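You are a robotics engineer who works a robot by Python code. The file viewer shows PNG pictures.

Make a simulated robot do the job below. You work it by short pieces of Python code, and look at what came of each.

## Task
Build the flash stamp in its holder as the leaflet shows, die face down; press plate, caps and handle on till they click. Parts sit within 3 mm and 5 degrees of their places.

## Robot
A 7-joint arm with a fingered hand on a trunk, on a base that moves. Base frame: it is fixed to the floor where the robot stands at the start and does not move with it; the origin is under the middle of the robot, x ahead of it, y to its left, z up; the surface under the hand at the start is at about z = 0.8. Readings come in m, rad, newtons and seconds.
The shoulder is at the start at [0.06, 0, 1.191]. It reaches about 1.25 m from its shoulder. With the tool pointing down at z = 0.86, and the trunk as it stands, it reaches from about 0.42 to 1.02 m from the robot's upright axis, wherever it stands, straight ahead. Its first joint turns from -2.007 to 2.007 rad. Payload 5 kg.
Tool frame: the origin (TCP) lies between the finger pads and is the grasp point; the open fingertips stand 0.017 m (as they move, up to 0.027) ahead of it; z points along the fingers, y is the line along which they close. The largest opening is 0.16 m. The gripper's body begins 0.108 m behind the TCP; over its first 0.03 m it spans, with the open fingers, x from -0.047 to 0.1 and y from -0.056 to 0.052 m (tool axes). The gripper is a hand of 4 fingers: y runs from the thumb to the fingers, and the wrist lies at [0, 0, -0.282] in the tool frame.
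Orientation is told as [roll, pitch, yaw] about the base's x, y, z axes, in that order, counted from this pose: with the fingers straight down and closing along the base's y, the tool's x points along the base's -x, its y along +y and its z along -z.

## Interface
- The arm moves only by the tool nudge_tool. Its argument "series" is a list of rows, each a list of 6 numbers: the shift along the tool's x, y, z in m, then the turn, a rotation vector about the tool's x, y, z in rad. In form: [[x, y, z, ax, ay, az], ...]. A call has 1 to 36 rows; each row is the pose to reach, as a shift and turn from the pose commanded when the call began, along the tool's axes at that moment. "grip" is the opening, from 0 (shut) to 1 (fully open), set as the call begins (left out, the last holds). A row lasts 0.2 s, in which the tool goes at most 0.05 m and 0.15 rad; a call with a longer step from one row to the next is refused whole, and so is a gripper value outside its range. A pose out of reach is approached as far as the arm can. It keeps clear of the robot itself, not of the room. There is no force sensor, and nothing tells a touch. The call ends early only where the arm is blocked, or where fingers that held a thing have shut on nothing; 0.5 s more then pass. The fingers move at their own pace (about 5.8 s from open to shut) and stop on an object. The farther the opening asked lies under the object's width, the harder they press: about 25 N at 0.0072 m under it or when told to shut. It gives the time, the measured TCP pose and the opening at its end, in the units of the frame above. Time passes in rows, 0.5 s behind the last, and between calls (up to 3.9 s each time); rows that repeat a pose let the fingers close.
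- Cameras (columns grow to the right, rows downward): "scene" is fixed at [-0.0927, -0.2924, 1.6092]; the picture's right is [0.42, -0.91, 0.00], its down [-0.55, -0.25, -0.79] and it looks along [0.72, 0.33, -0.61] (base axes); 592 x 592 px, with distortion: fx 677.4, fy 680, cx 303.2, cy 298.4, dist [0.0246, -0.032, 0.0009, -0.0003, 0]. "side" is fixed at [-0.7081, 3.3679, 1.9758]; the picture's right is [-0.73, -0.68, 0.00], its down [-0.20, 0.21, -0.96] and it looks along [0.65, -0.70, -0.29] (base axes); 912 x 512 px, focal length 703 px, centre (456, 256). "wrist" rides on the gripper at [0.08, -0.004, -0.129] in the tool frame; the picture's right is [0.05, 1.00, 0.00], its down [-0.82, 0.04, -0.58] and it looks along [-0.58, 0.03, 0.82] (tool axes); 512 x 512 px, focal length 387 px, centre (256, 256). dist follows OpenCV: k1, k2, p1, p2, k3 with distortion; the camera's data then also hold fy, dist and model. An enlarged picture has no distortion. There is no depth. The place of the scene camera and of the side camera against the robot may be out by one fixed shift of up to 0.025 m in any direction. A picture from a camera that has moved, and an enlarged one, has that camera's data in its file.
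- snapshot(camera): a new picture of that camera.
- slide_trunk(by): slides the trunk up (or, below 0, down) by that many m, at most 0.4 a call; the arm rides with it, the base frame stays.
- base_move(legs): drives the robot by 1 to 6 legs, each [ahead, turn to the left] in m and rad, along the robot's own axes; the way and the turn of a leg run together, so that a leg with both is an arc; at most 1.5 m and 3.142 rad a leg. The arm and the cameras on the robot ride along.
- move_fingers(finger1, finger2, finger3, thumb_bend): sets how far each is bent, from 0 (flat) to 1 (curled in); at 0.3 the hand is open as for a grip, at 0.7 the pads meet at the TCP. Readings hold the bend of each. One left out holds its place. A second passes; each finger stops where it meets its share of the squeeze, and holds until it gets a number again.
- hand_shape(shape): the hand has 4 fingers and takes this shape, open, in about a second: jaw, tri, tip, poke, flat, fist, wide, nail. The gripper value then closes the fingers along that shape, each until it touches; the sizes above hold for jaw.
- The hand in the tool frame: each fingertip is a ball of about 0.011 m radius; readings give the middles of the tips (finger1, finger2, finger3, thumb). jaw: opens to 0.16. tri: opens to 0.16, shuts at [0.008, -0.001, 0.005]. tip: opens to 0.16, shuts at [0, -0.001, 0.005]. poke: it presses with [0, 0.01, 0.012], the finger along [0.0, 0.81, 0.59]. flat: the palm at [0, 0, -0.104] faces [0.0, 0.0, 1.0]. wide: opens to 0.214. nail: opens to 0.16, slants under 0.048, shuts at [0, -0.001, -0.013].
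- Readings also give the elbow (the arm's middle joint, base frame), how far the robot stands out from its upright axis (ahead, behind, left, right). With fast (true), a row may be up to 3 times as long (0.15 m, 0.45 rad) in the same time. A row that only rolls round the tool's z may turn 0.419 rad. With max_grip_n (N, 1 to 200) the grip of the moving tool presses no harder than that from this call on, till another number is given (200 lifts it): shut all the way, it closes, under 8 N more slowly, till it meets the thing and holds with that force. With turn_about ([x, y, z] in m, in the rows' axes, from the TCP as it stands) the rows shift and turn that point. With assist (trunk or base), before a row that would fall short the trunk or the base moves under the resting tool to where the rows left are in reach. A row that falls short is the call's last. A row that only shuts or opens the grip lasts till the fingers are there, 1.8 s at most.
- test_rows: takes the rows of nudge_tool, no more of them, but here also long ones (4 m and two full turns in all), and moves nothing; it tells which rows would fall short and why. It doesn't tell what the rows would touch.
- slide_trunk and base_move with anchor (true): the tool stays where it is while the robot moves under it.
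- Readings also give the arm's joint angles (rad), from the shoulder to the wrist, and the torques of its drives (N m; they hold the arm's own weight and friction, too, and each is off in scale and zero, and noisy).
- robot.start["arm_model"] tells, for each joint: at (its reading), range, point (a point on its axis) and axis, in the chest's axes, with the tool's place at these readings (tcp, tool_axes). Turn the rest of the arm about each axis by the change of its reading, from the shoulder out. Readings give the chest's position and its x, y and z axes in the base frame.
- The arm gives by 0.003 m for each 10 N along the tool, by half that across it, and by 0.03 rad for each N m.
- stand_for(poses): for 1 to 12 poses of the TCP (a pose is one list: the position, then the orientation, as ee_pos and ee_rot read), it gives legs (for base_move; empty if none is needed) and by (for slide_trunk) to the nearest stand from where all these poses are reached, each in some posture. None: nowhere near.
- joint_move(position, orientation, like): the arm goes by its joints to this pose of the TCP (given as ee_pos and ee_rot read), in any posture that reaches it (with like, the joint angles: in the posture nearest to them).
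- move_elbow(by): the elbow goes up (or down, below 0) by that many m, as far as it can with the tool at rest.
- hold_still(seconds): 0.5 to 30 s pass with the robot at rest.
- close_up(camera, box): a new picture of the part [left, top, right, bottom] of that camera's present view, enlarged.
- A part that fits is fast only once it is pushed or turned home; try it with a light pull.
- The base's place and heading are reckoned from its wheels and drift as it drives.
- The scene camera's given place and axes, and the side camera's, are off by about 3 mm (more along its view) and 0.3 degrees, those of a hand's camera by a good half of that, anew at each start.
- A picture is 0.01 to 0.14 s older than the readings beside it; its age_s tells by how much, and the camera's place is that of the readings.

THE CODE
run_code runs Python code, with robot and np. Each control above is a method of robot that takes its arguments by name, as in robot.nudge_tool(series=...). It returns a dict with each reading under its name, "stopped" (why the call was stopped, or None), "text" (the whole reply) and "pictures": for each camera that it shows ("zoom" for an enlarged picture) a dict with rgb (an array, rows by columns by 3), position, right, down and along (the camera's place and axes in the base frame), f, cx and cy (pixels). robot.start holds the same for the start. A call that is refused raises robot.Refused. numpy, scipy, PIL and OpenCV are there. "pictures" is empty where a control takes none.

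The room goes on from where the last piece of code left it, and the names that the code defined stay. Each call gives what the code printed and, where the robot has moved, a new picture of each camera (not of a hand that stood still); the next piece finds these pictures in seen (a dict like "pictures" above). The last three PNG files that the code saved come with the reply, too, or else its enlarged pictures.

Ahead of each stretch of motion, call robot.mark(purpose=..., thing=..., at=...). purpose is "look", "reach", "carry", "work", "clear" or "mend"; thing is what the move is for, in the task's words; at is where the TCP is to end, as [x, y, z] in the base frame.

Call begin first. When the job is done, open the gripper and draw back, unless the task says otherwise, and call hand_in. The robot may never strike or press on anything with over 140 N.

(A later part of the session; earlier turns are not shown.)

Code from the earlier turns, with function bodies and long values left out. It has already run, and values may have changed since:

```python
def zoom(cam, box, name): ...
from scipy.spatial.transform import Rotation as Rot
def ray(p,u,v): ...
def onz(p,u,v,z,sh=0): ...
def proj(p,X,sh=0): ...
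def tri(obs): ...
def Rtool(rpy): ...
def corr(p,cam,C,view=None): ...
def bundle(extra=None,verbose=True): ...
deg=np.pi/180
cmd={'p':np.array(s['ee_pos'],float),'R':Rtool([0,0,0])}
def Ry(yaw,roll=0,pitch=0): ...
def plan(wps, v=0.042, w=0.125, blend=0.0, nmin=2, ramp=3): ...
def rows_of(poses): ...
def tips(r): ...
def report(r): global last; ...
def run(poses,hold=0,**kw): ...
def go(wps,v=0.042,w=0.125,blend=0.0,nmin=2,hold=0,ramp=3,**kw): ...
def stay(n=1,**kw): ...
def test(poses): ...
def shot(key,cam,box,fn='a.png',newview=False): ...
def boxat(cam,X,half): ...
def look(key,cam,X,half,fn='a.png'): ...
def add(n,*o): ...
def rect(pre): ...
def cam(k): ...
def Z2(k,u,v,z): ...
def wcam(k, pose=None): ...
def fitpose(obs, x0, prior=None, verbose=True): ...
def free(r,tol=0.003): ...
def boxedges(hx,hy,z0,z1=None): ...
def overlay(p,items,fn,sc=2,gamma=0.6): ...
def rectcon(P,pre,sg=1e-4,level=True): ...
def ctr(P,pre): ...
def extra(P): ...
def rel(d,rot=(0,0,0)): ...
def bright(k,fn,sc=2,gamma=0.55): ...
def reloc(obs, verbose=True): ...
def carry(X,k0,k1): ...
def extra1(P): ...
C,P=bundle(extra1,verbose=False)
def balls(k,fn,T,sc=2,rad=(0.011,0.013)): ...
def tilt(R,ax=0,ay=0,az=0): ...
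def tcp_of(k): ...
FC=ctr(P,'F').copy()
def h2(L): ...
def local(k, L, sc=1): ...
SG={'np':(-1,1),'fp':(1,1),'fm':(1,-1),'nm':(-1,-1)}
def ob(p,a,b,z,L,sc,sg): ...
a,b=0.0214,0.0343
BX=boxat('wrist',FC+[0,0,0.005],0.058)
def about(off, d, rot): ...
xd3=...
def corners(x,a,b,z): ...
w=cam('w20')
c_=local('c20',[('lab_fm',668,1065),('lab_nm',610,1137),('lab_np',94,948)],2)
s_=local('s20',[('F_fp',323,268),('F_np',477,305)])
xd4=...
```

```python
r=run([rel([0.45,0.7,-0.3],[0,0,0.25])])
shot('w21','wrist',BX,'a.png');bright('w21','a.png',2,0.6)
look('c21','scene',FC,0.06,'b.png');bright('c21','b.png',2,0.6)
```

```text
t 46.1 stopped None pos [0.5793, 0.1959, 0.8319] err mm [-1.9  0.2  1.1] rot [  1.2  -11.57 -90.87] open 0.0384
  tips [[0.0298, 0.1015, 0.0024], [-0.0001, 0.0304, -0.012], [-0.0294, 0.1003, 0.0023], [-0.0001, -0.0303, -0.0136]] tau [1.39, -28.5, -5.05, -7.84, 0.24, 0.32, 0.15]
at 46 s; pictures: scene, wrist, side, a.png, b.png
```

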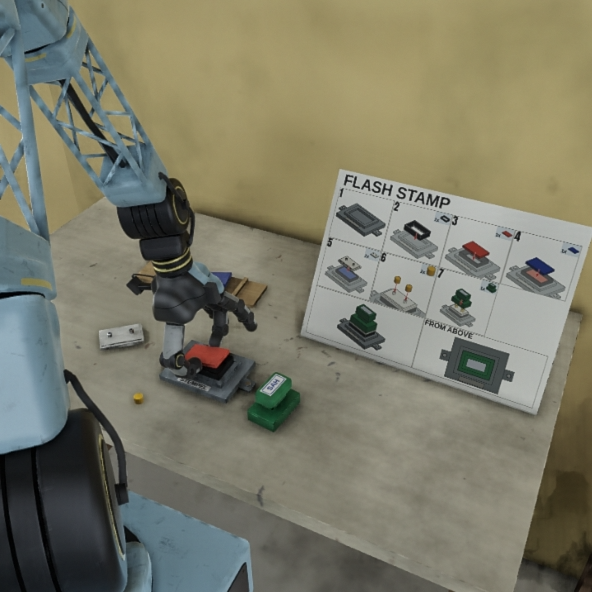

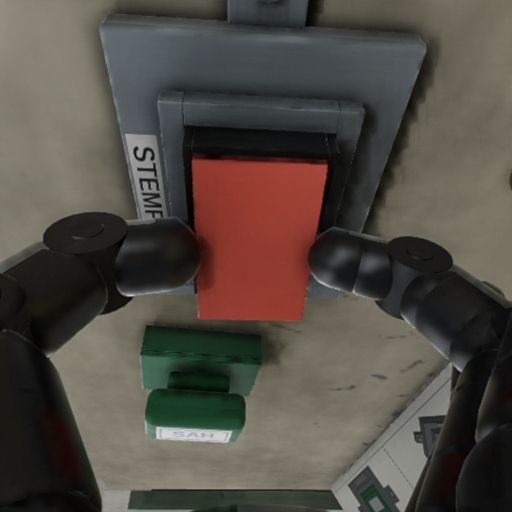

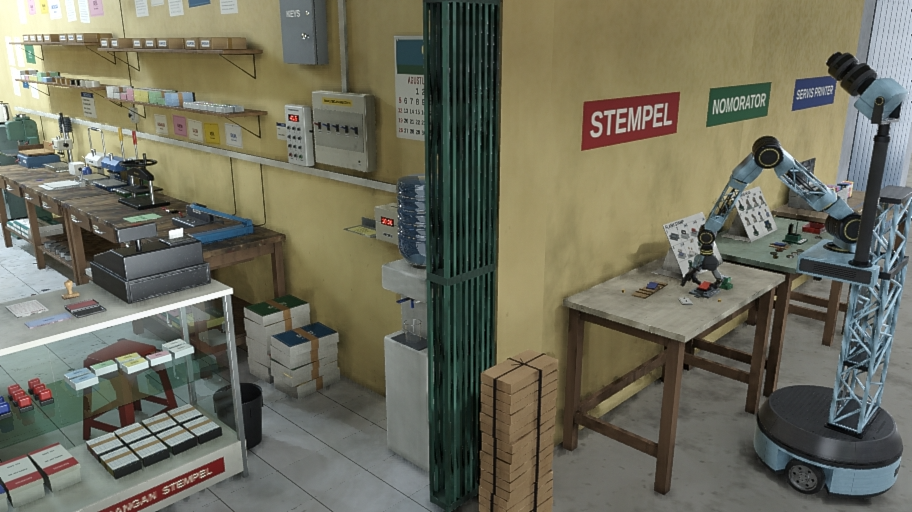

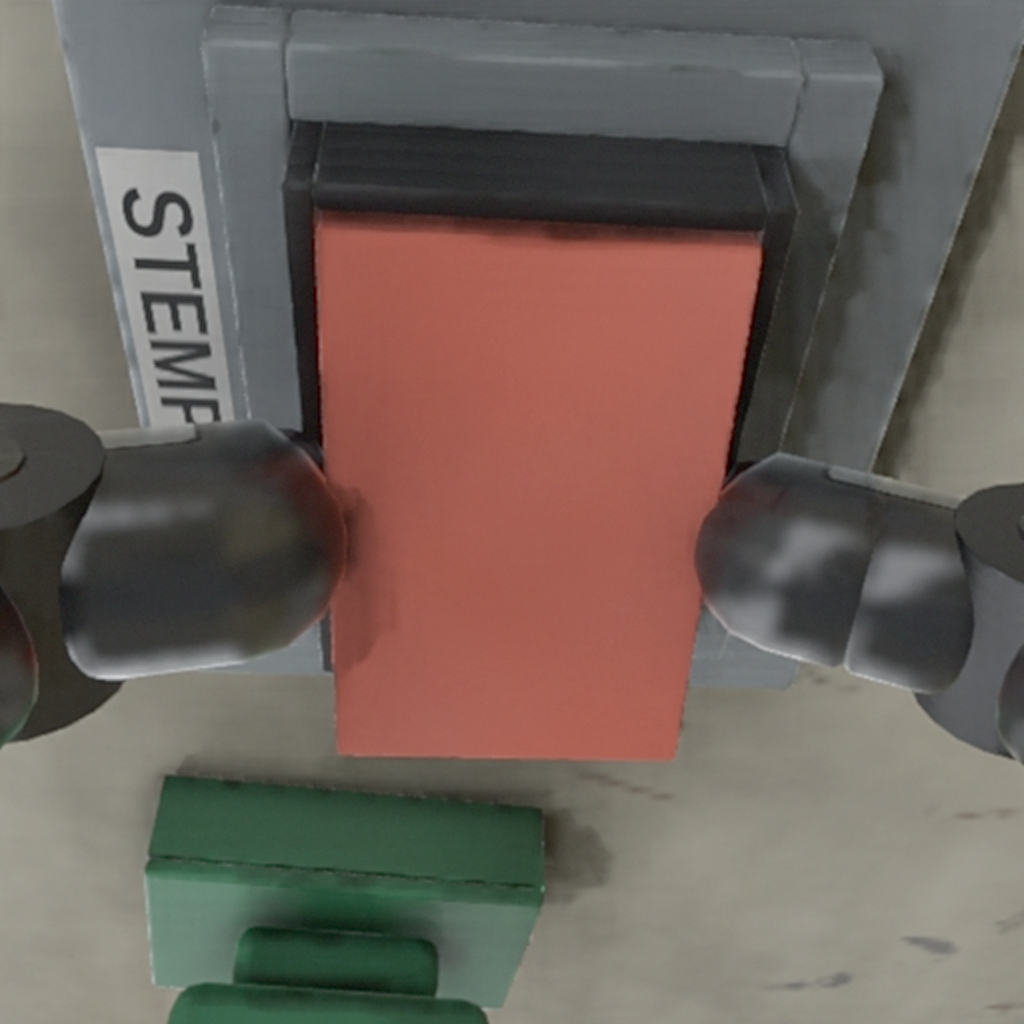

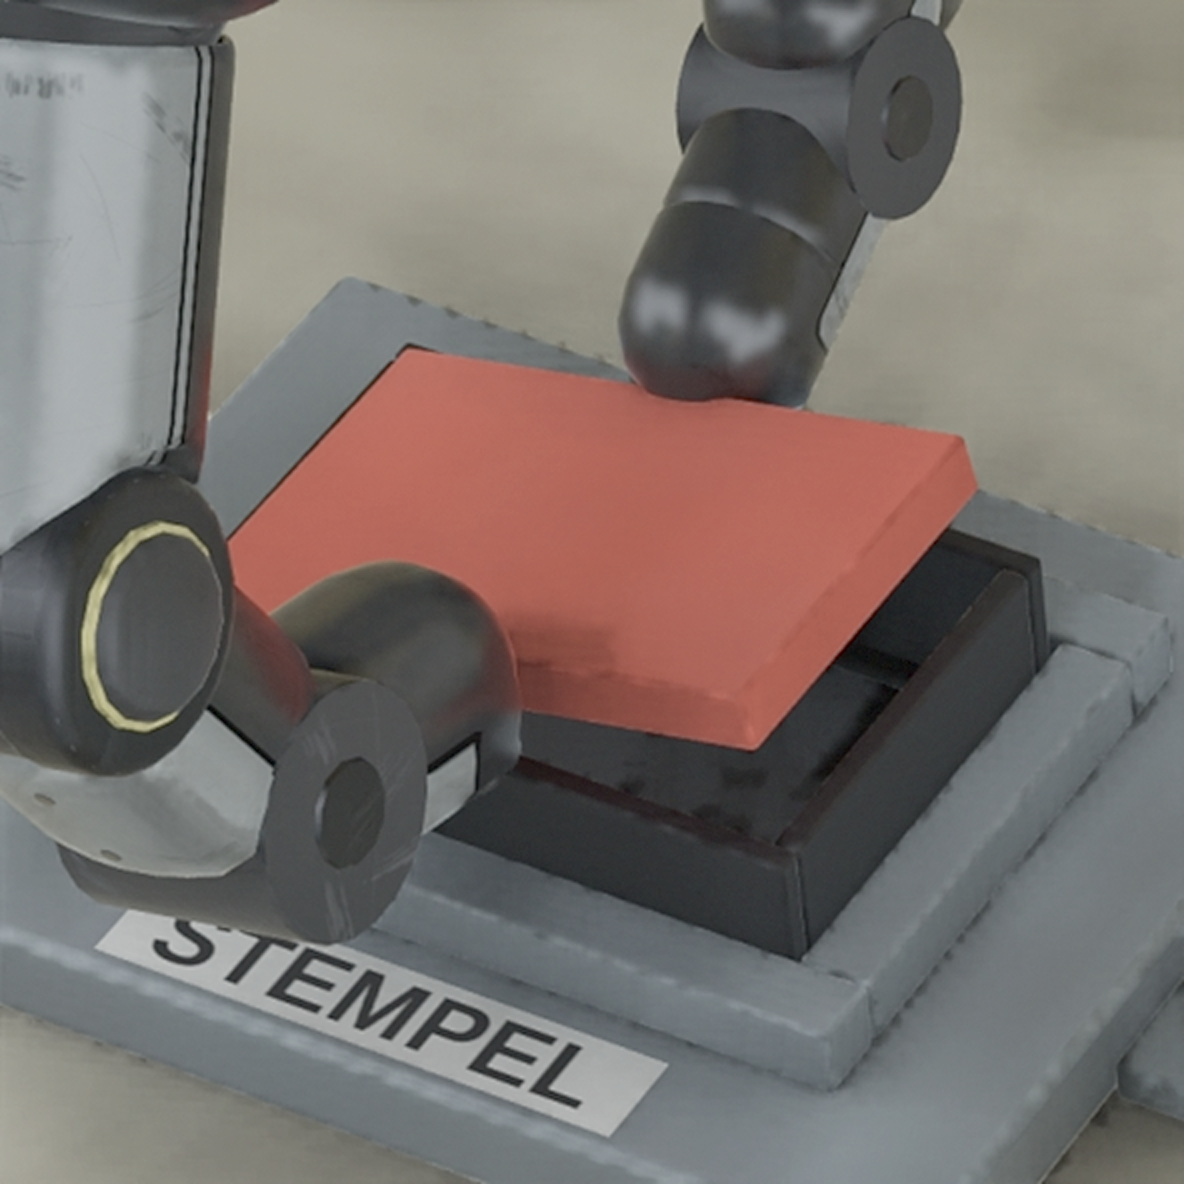

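```python
robot.mark(purpose='clear',thing='die',at=[0.581,0.196,0.87])
r=stay(1,grip=0.305)
shot('w22','wrist',BX,'a.png');bright('w22','a.png',2,0.6)
look('c22','scene',FC,0.06,'b.png');bright('c22','b.png',2,0.6)
```

```text
t 47.6 stopped None pos [0.5796, 0.1963, 0.8301] err mm [-1.6  0.6 -0.7] rot [  1.32 -11.57 -90.81] open 0.049
  tips [[0.0295, 0.1147, -0.006], [-0.0003, 0.0348, -0.0109], [-0.0298, 0.1128, -0.0044], [-0.0005, -0.0383, -0.0131]] tau [0.81, -30.29, -6.59, -7.29, 0.19, 0.49, 0.2]
at 48 s; pictures: scene, wrist, side, a.png, b.png
```

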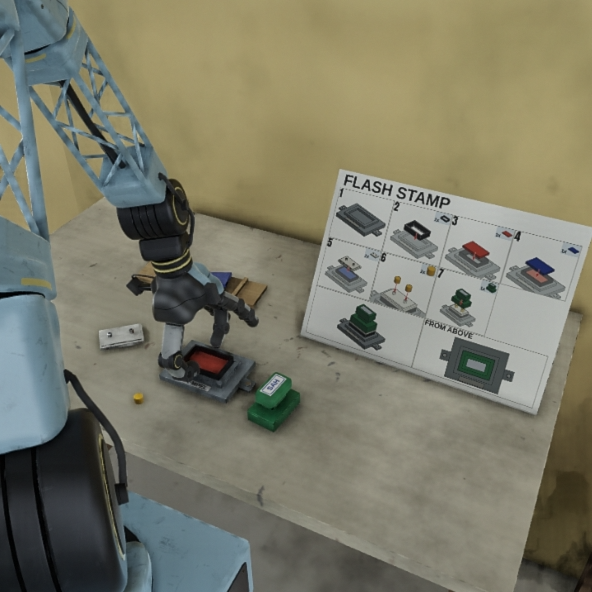

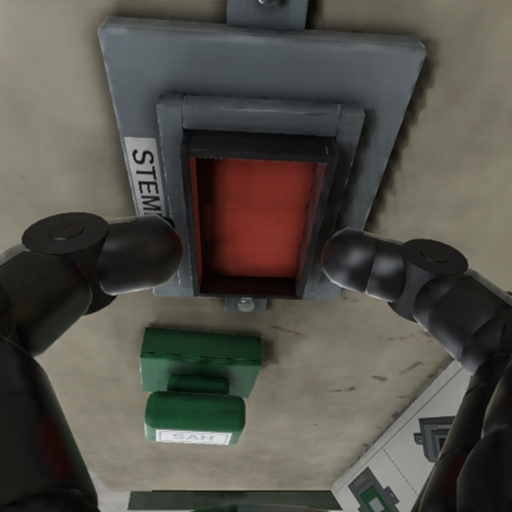

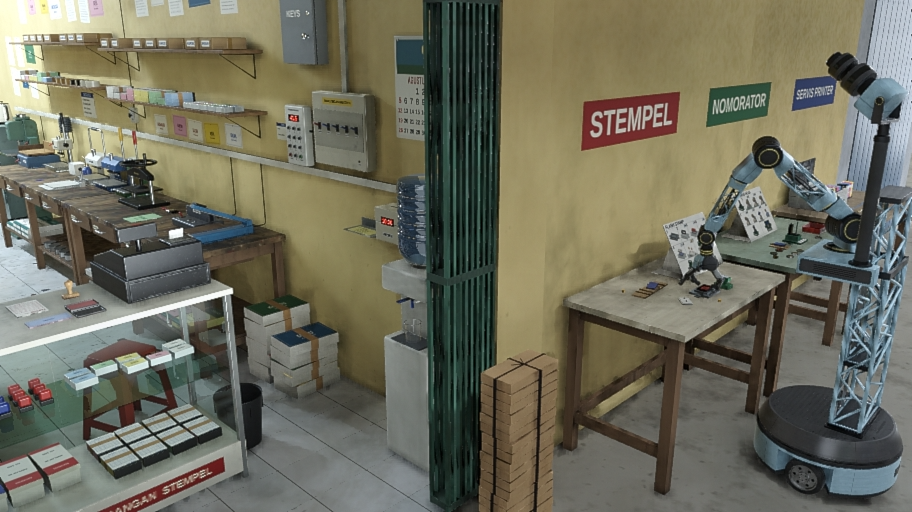

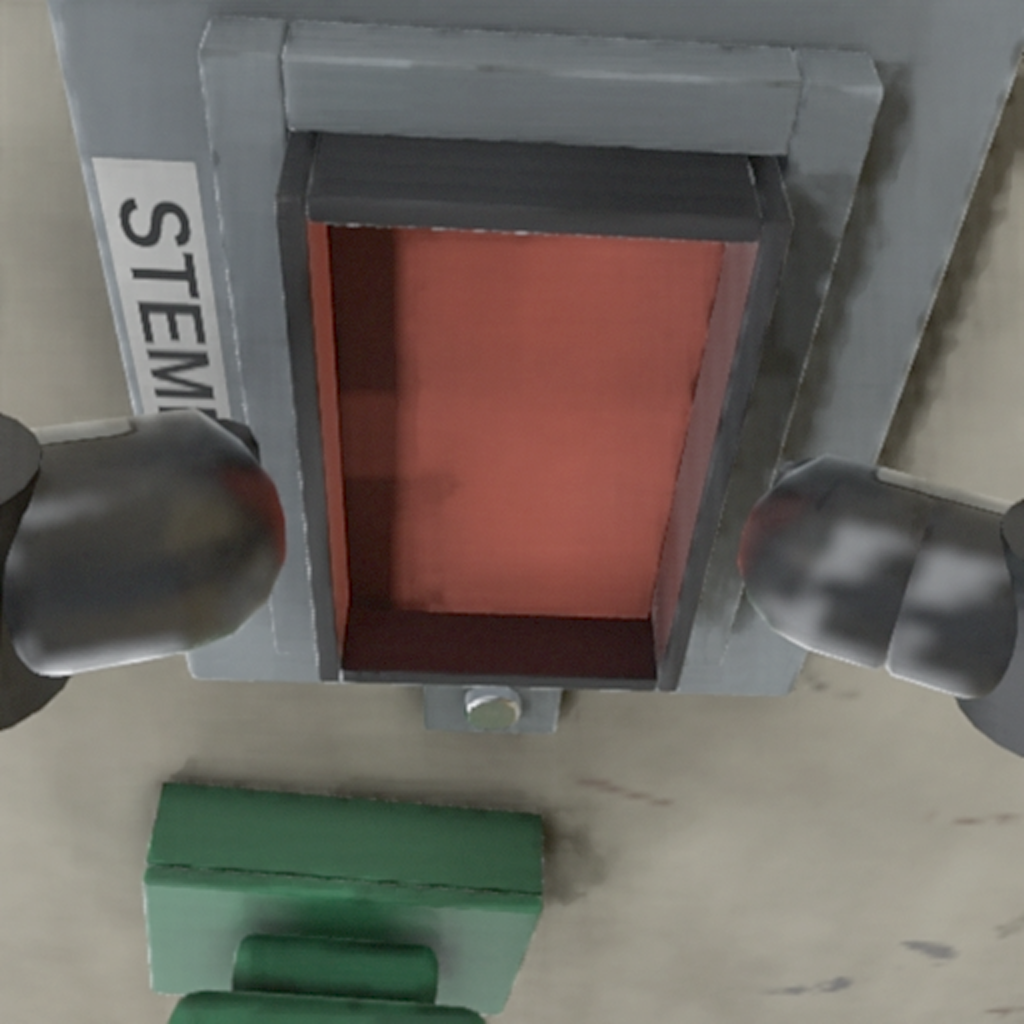

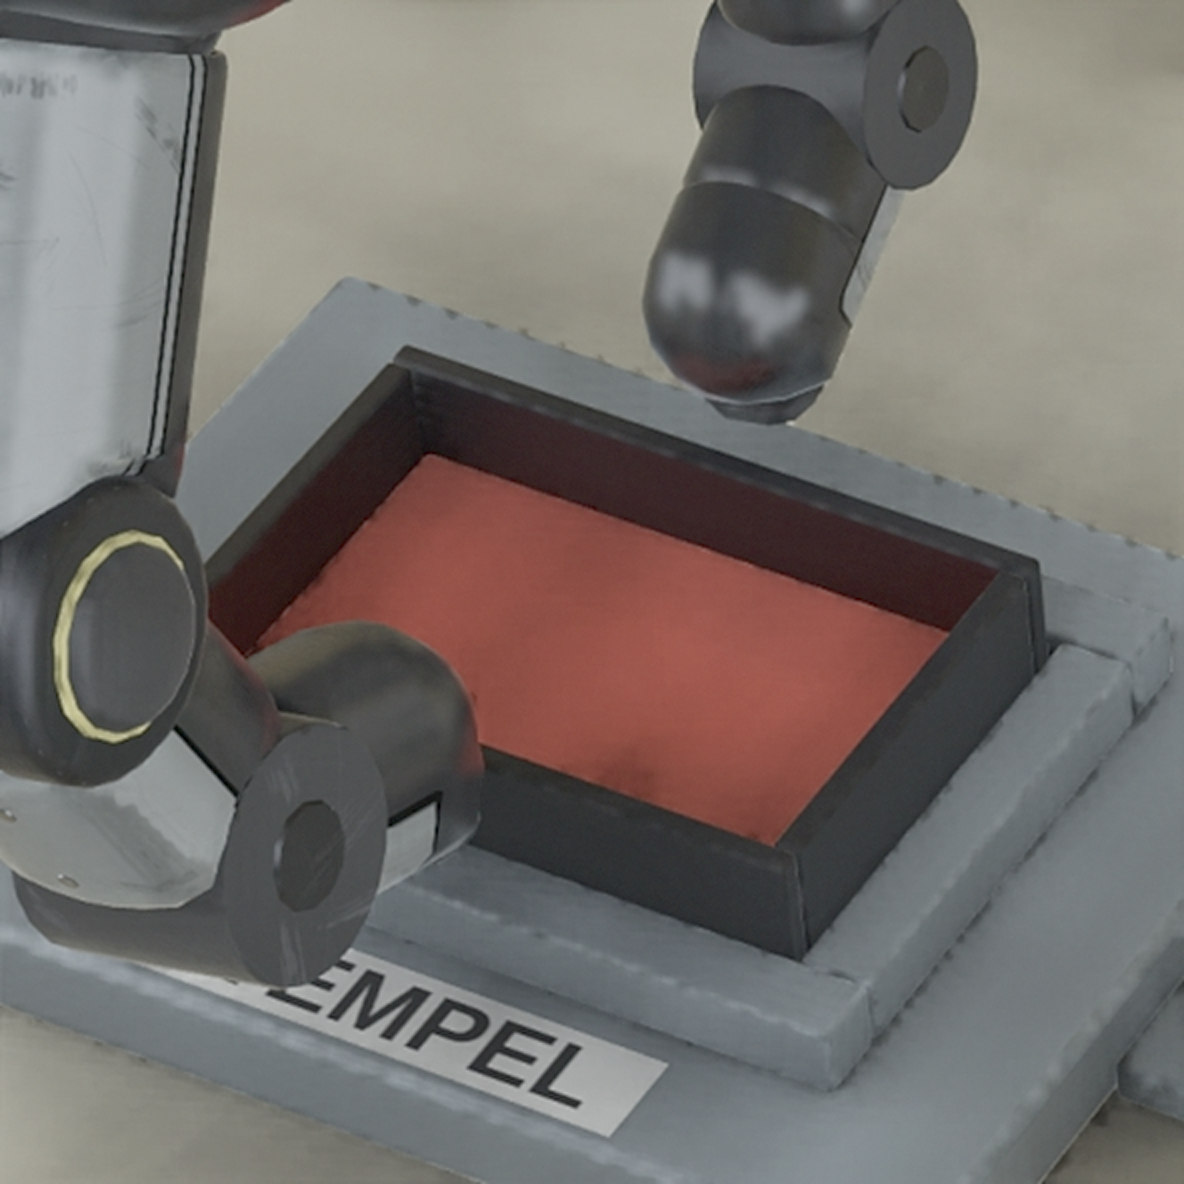

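```python
reloc(h2([('w22','lab_np',91,156),('w22','lab_fp',195,162),('w22','in_np',287,129),('w22','in_fp',786,156),('w22','rim_fp',884,89),('w22','hdb_np',162,784),('w22','boltR',493,714)]))
c_=cam('c22')
for n,u,v in [('G_np',277,200),('G_fp',793,222),('G_fm',677,692),('G_nm',319,681)]: P[n]=Z2('w22',u/2,v/2,0.8318)
rect('G')
def aty(p,u,v,y):
    o,d=ray(p,u,v);return o+d*(y-o[1])/d[1]
def atx(p,u,v,x):
    o,d=ray(p,u,v);return o+d*(x-o[0])/d[0]
print('die nm',aty(cam('w22'),351/2,609/2,0.1625),'fm',aty(cam('w22'),649/2,619/2,0.1616),'fp',atx(c_,429/2,453/2,0.602),'far edge',atx(c_,951/2,632/2,0.6007))
for a_,b_ in [((216,134),(255,418)),((183,133),(287,427)),((213,115),(257,441))]: print(tri([ray(cam('w1pad'),*a_),ray(cam('pad'),*b_)]))
print('slat far',Z2('w14',0,0,0.8158))
for n in['np','fp','fm','nm']: print(n,P['pad_'+n])
print('board corner',tri([ray(cam('wrack'),483,180),ray(cam('rack'),21,258)]),tri([ray(cam('wrack'),480,291),ray(cam('rack'),96,184)]))
```

```text
reloc [-0.0001  0.0008 -0.0009  0.0015  0.0004 -0.0011] [ 0.2  0.5 -0.5 -0.1  0.8  1.1  0.1 -0.  -0.2 -1.9 -2.1 -1.1  0.7  0.4]
G centre [0.5795 0.1964 0.8318] size 0.0495 0.0753 yaw -1.25 -1.29 dz 0.0 0.0
die nm [0.5575 0.1625 0.8213] fm [0.5999 0.1616 0.8215] fp [0.602  0.2303 0.8206] far edge [0.6007 0.1678 0.8208]
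(array([0.7597, 0.2965, 0.8154]), [np.float64(8.033133428641857e-05), np.float64(8.033133428622255e-05)])
(array([0.7585, 0.2885, 0.8167]), [np.float64(1.5145778256626905e-05), np.float64(1.5145778256776654e-05)])
(array([0.7617, 0.2981, 0.8078]), [np.float64(0.00019964504188504757), np.float64(0.00019964504188498393)])
slat far [0.7363 0.4551 0.8158]
np [0.7676 0.343  0.8161]
fp [0.809  0.3525 0.8155]
fm [0.824  0.2865 0.8244]
nm [0.7831 0.2772 0.8251]
board corner (array([0.7507, 0.4677, 0.8084]), [np.float64(0.0003680996277514962), np.float64(0.0003680996277514472)]) (array([0.8192, 0.4723, 0.8075]), [np.float64(1.7026630784161055e-05), np.float64(1.702663078427468e-05)])
at 48 s; pictures: none, as the robot has not moved
```

```python
FC=ctr(P,'G').copy()
def Rt(yaw,roll=0,pitch=0): return Ry(yaw,roll,pitch)
pc0=ctr(P,'pad');ay=np.array([-np.sin(12.95*deg),np.cos(12.95*deg),0])
gp=pc0+0.003*ay;gp[2]=0.8104
Rpad=Ry(-90+12.95,0.7,0)
robot.mark(purpose='clear',thing='die',at=[0.5812,0.196,0.86])
pl=plan([([0.5812,0.196,0.868],Ry(-91,1.5,-8)),([gp[0]-0.015,gp[1]-0.008,0.868],Rpad),([gp[0],gp[1],0.856],Rpad),([gp[0],gp[1],0.835],Rpad)],v=0.035,blend=0.009)
robot.mark(purpose='reach',thing='ink pad (blue)',at=[float(x) for x in gp])
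r=run(pl)
look('w23','wrist',pc0,0.06,'a.png');bright('w23','a.png',2,0.6)
```

```text
t 50.3 stopped None pos [0.7944, 0.317, 0.8339] err mm [-0.9 -0.7 -1.1] rot [  0.4   -0.06 -77.12] open 0.049
  tips [[0.0302, 0.1243, -0.015], [-0.0003, 0.0348, -0.0109], [-0.0305, 0.1228, -0.0141], [-0.0005, -0.0383, -0.0131]] tau [1.53, -41.37, -2.79, -13.11, 0.38, 0.45, 0.12]
at 50 s; pictures: scene, wrist, side, a.png
```

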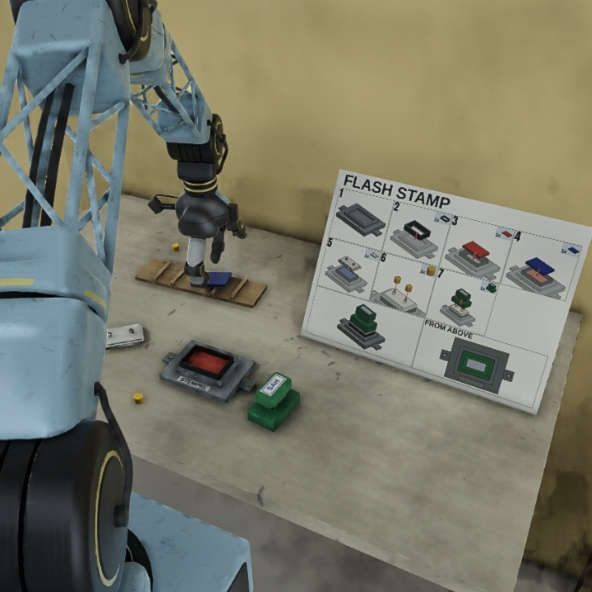

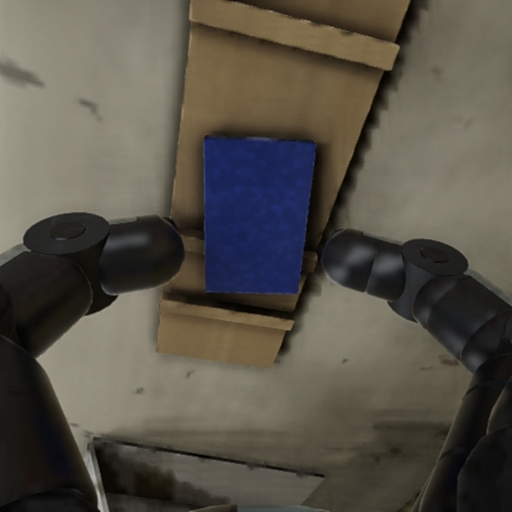

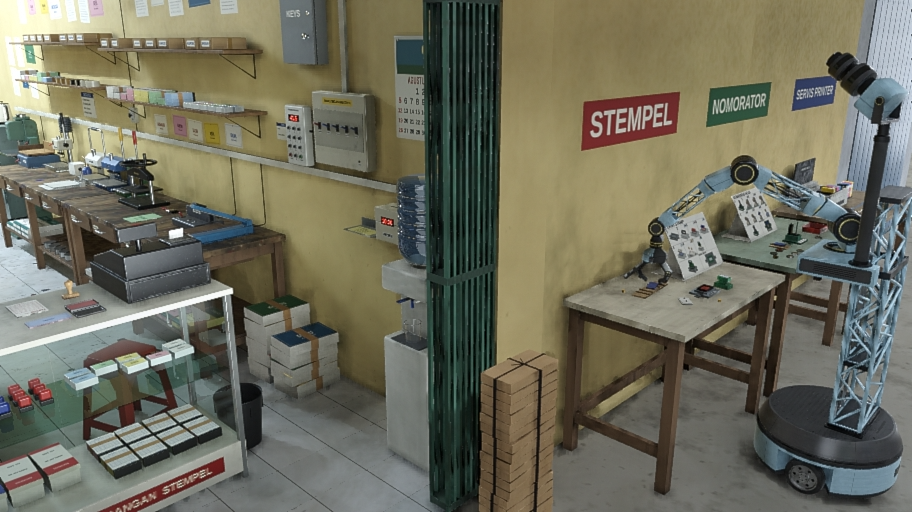

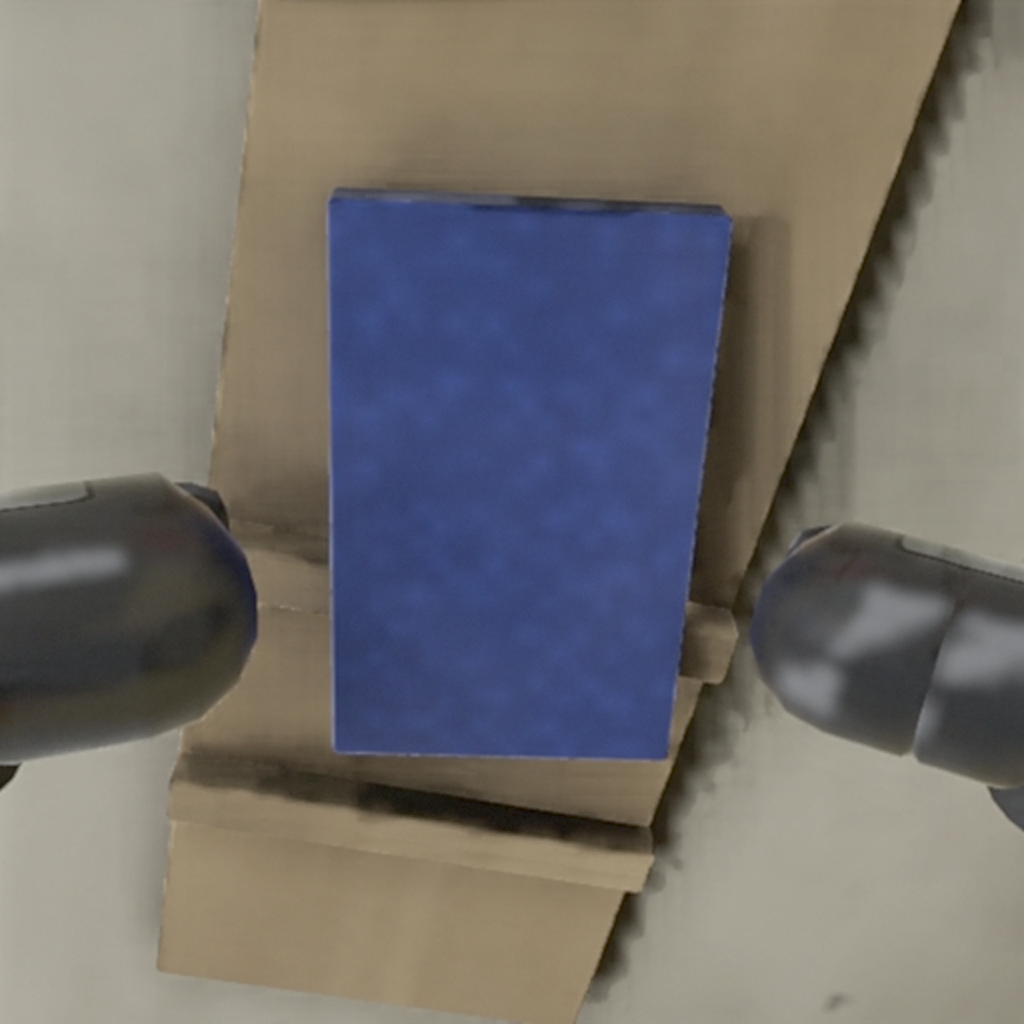

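```python
reloc(h2([('w23','pad_np',328,200),('w23','pad_fp',732,218),('w23','pad_fm',668,760),('w23','pad_nm',333,751)]))
t,R=tcp_of('w23');e=t-cmd['p'];print('true-cmd',e*1000)
tg=gp-e*0.7+np.array([0.0004,0.0001,0])
r=go([(tg,Rpad)],v=0.012,ramp=2)
if free(r,0.0028):
    r=stay(1,grip=0.0,max_grip_n=5)
look('w24','wrist',pc0,0.055,'a.png');bright('w24','a.png',1,0.6)
look('s24','side',pc0,0.08,'b.png');bright('s24','b.png',1,0.6)
```

```text
reloc [ 0.0002 -0.001  -0.0005 -0.0002  0.0001  0.0001] [-0.  -0.2 -0.   0.1 -1.8 -0.2  2.   0.4]
true-cmd [-0.2399 -0.7893 -1.0501]
t 51.5 stopped None pos [0.7949, 0.3185, 0.8104] err mm [-0.9  0.1 -0.7] rot [  0.52  -0.06 -77.12] open 0.049
  tips [[0.0302, 0.1243, -0.015], [-0.0003, 0.0348, -0.0109], [-0.0305, 0.1228, -0.0141], [-0.0005, -0.0383, -0.0131]] tau [1.75, -40.38, -3.32, -12.82, 0.28, 0.48, 0.21]
t 52.8 stopped None pos [0.7949, 0.3184, 0.8105] err mm [-0.9  0.  -0.6] rot [  0.52  -0.06 -77.12] open 0.0373
  tips [[0.0293, 0.1147, -0.0071], [-0.0003, 0.0298, -0.0123], [-0.0296, 0.1127, -0.0043], [0.0001, -0.0324, -0.0138]] tau [1.52, -40.6, -3.51, -13.05, 0.31, 0.45, 0.18]
at 53 s; pictures: scene, wrist, side, a.png, b.png
```

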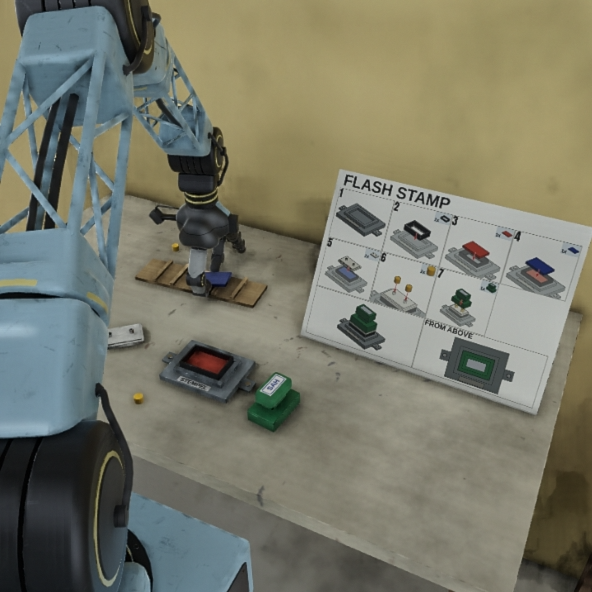

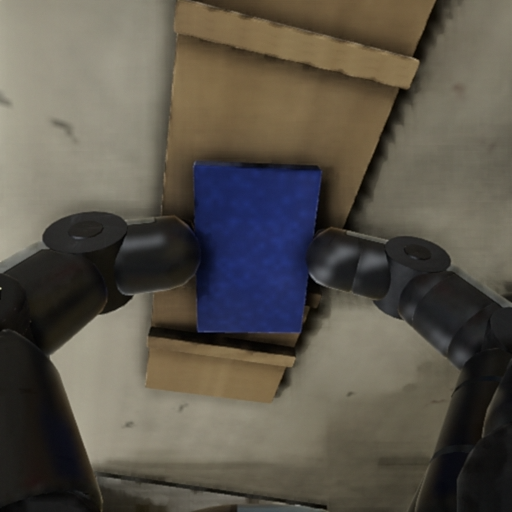

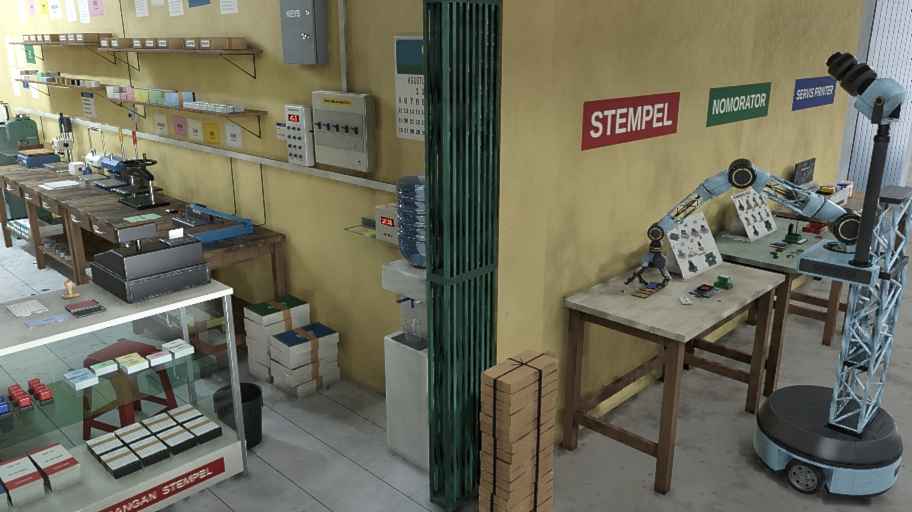

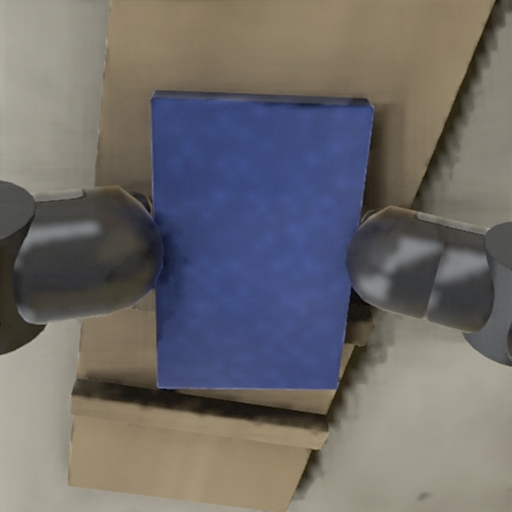

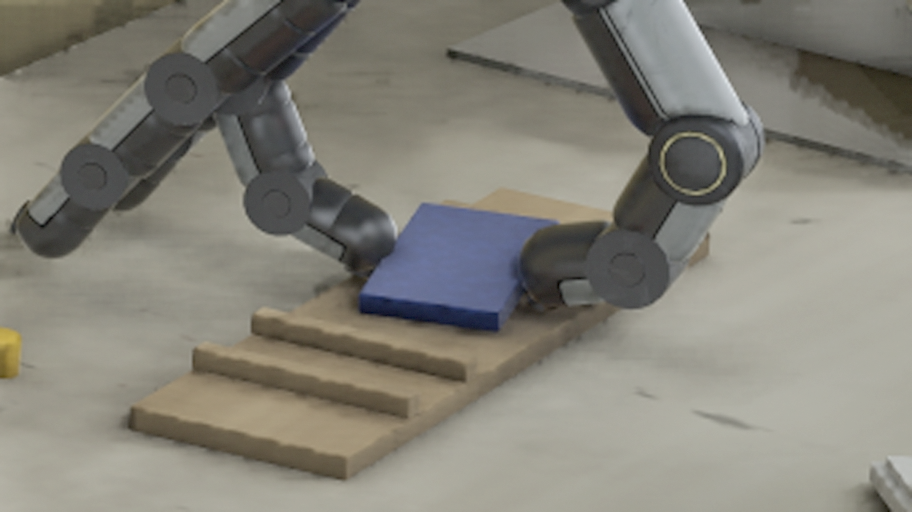

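```python
robot.mark(purpose='carry',thing='ink pad (blue)',at=[0.5812,0.1992,0.831])
Rp=Ry(-91.25,1.5,-3)
p0=cmd['p'].copy()
pl=[(p0+[0,0,z],cmd['R']) for z in(0.004,0.012)]
sv=cmd['p'].copy();cmd['p']=pl[-1][0]
pl+=plan([([p0[0],p0[1],0.85],None),([p0[0]-0.02,p0[1]-0.011,0.864],None),([0.60,0.21,0.864],Rp),([0.5812,0.1992,0.854],Rp),([0.5812,0.1992,0.837],Rp)],v=0.028,blend=0.007)
cmd['p']=sv
r=run(pl)
shot('w25','wrist',BX,'a.png');bright('w25','a.png',2,0.6)
look('c25','scene',FC,0.06,'b.png');bright('c25','b.png',2,0.6)
look('s25','side',FC,0.07,'c.png');bright('s25','c.png',1,0.5)
```

```text
t 56.3 stopped None pos [0.5823, 0.199, 0.836] err mm [ 1.1 -0.2 -1. ] rot [  1.26  -3.32 -91.21] open 0.0375
  tips [[0.0303, 0.1003, 0.0018], [-0.0003, 0.0298, -0.0123], [-0.0303, 0.0995, 0.0023], [-0.0002, -0.0313, -0.0135]] tau [1.86, -29.45, -3.77, -7.87, 0.29, 0.5, 0.17]
at 56 s; pictures: scene, wrist, side, a.png, b.png, c.png
```

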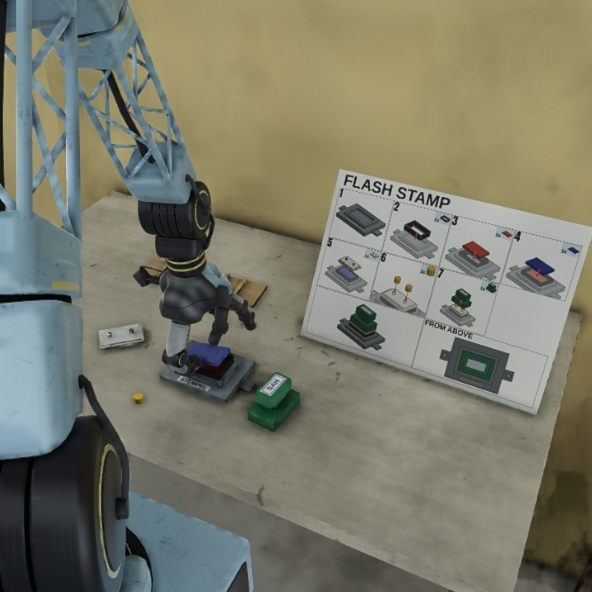

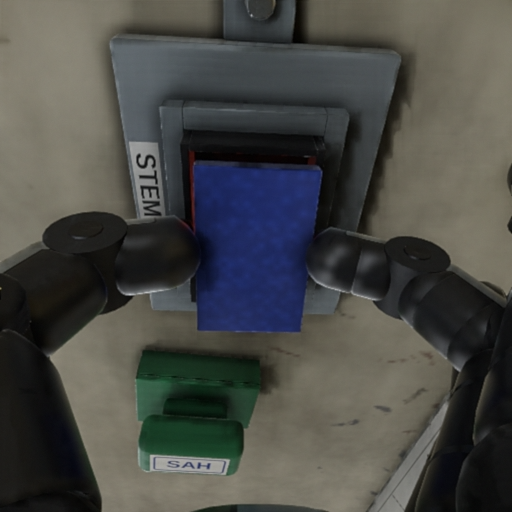

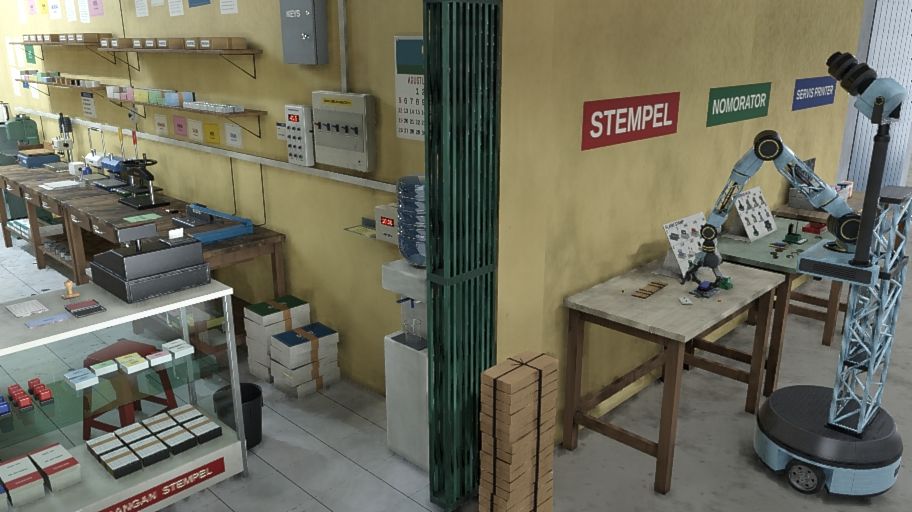

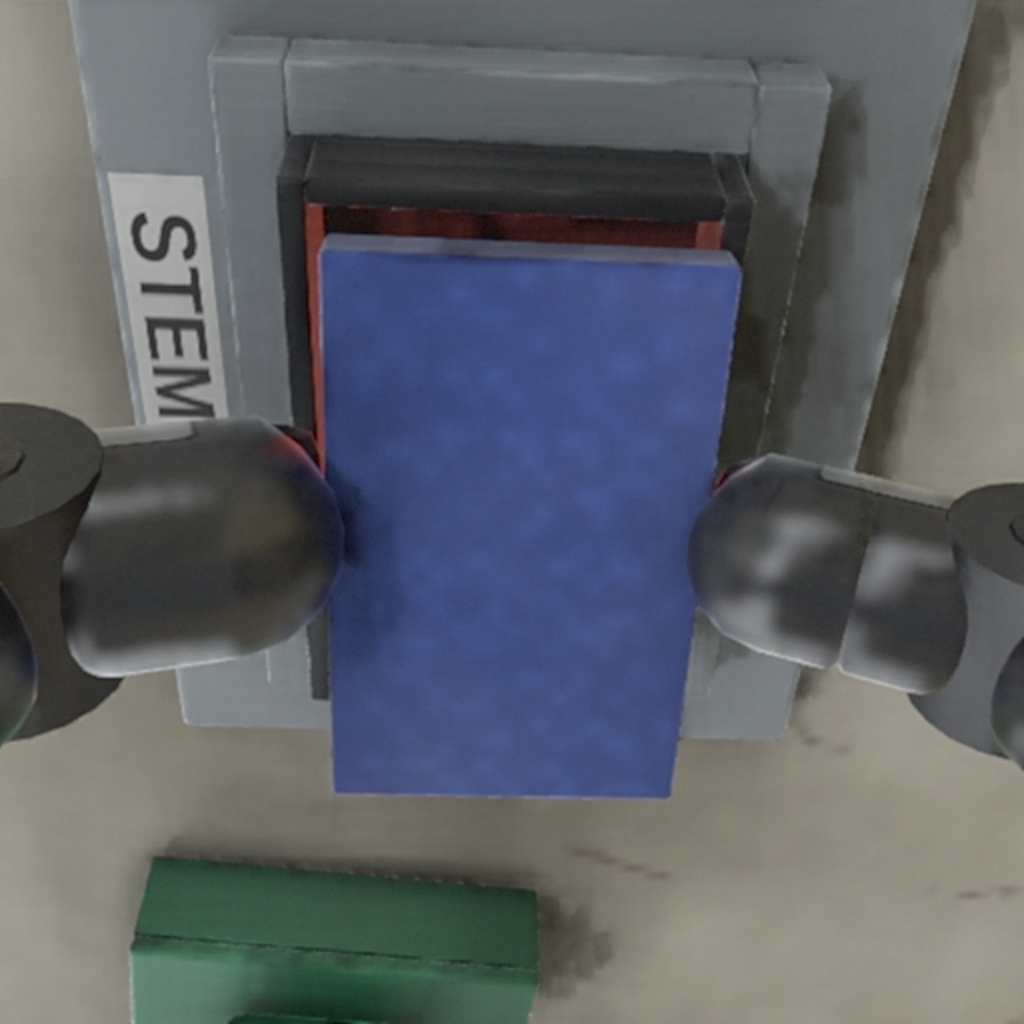

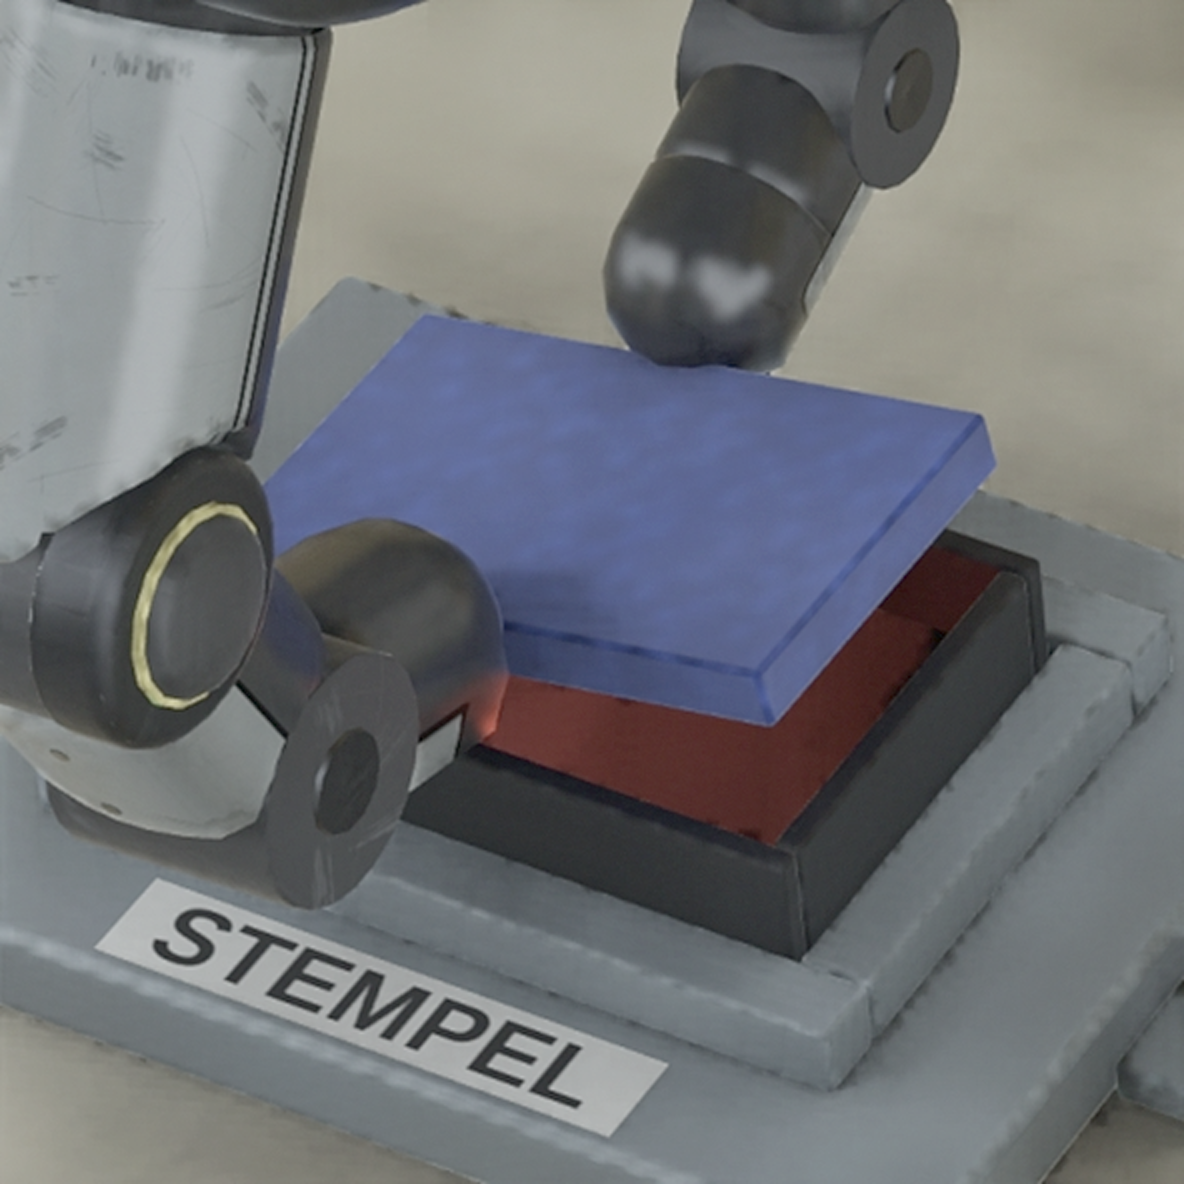

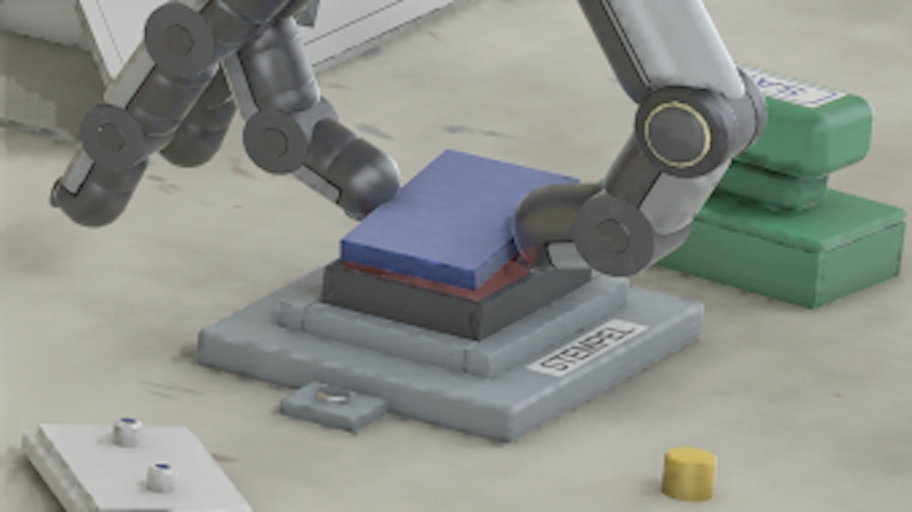

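```python
reloc(h2([('w25','lab_np',107,171),('w25','lab_fp',202,176),('w25','in_np',289,133),('w25','in_fp',749,154),('w25','rim_fp',832,90),('w25','G_np',278,178),('w25','G_fp',754,199),('w25','G_nm',312,699)]))
w=cam('w25');c_=local('c25',[('lab_fm',668,1065),('lab_nm',610,1137),('lab_np',94,948),('G_fm',1039,560)],2);s_=local('s25',[('G_fp',324,268),('G_np',477,305)])
a,b=0.0212,0.0342
xp=fitpose(ob(w,a,b,0,[('np',319,252),('fp',742,269),('fm',671,798),('nm',334,793)],2,1.5e-4)+ob(w,a,b,-.006,[('np',326,234),('fp',731,251)],2,3e-4)
 +ob(c_,a,b,0,[('fp',426,314),('fm',983,415),('nm',759,673)],2,3e-4)+ob(c_,a,b,-.006,[('nm',773,727),('fm',998,464)],2,3e-4)
 +ob(s_,a,b,0,[('fp',341,240),('np',474,272),('fm',448,149)],1,5e-4)+ob(s_,a,b,-.006,[('fp',341,260),('np',475,292)],1,5e-4),[*FC[:2],0.846,-10,0,-1.2])
print(corners(xp,a,b,-.006));print(corners(xp,a,b,0));print(FC)
print('inner',Z2('w25',305/2,202/2,FC[2]-0.0002),Z2('w25',722/2,222/2,FC[2]-0.0003),onz(c_,777/2,846/2,FC[2]),onz(c_,1001/2,571/2,FC[2]))
t,R=tcp_of('w25');print(t-cmd['p'],t+np.array(last['fingertips'])[[1,3]]@R.T)
```

```text
reloc [ 0.0006  0.0006 -0.0006  0.0007 -0.0003  0.0002] [ 0.3  0.1  0.1 -0.4  0.4 -0.1 -0.9 -0.   0.3 -3.  -0.1  1.6  0.1  0.4
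 -0.4 -0. ]
c25 px off [[-1.0, 0.2], [0.0, -0.1], [-0.4, 0.1], [-1.3, -1.0]]
s25 px off [[-1.6, 1.8], [-5.1, 0.6]]
pose [  0.581    0.1962   0.8456 -10.1991   0.3705  -1.2437] sd [0.0001 0.0001 0.0001 0.1898 0.2769 0.1187] res [ 0.3  0.5 -1.5  0.2 -0.9  0.6  0.1  0.3 -0.1  1.1 -0.6  0.8 -1.2 -0.5
  0.1  0.3 -0.1  1.1 -0.1 -0.8 -0.7 -0.2 -2.1  1.1 -1.3  1.  -2.8  1.4
 -2.2 -0.3 -2.  -0.3]
{'np': array([0.5604, 0.2293, 0.8338]), 'fp': array([0.6028, 0.2284, 0.8335]), 'fm': array([0.6014, 0.1611, 0.8456]), 'nm': array([0.559 , 0.162 , 0.8459])}
{'np': array([0.5605, 0.2304, 0.8397]), 'fp': array([0.6029, 0.2294, 0.8394]), 'fm': array([0.6015, 0.1621, 0.8515]), 'nm': array([0.5591, 0.1631, 0.8518])}
[0.5795 0.1964 0.8318]
inner [0.5582 0.2321 0.8316] [0.602  0.231  0.8315] [0.5568 0.1614 0.8318] [0.6006 0.161  0.8318]
[ 0.0007  0.0002 -0.001 ] [[0.6114 0.1992 0.849 ]
 [0.5503 0.2006 0.8488]]
at 56 s; pictures: none, as the robot has not moved
```

```python
r=go([rel([-1.45,0.85,-0.9])],v=0.002,ramp=1)
shot('w26','wrist',BX,'a.png');bright('w26','a.png',2,0.6)
look('c26','scene',FC,0.06,'b.png');bright('c26','b.png',2,0.6)
```

```text
t 57.0 stopped None pos [0.58, 0.1993, 0.8356] err mm [ 0.3 -0.7 -0.5] rot [  1.26  -3.32 -91.21] open 0.0375
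  tips [[0.0303, 0.1003, 0.0018], [-0.0003, 0.0298, -0.0123], [-0.0303, 0.0995, 0.0023], [-0.0002, -0.0313, -0.0135]] tau [1.57, -29.98, -3.87, -7.58, 0.26, 0.38, 0.15]
at 57 s; pictures: scene, wrist, side, a.png, b.png
```

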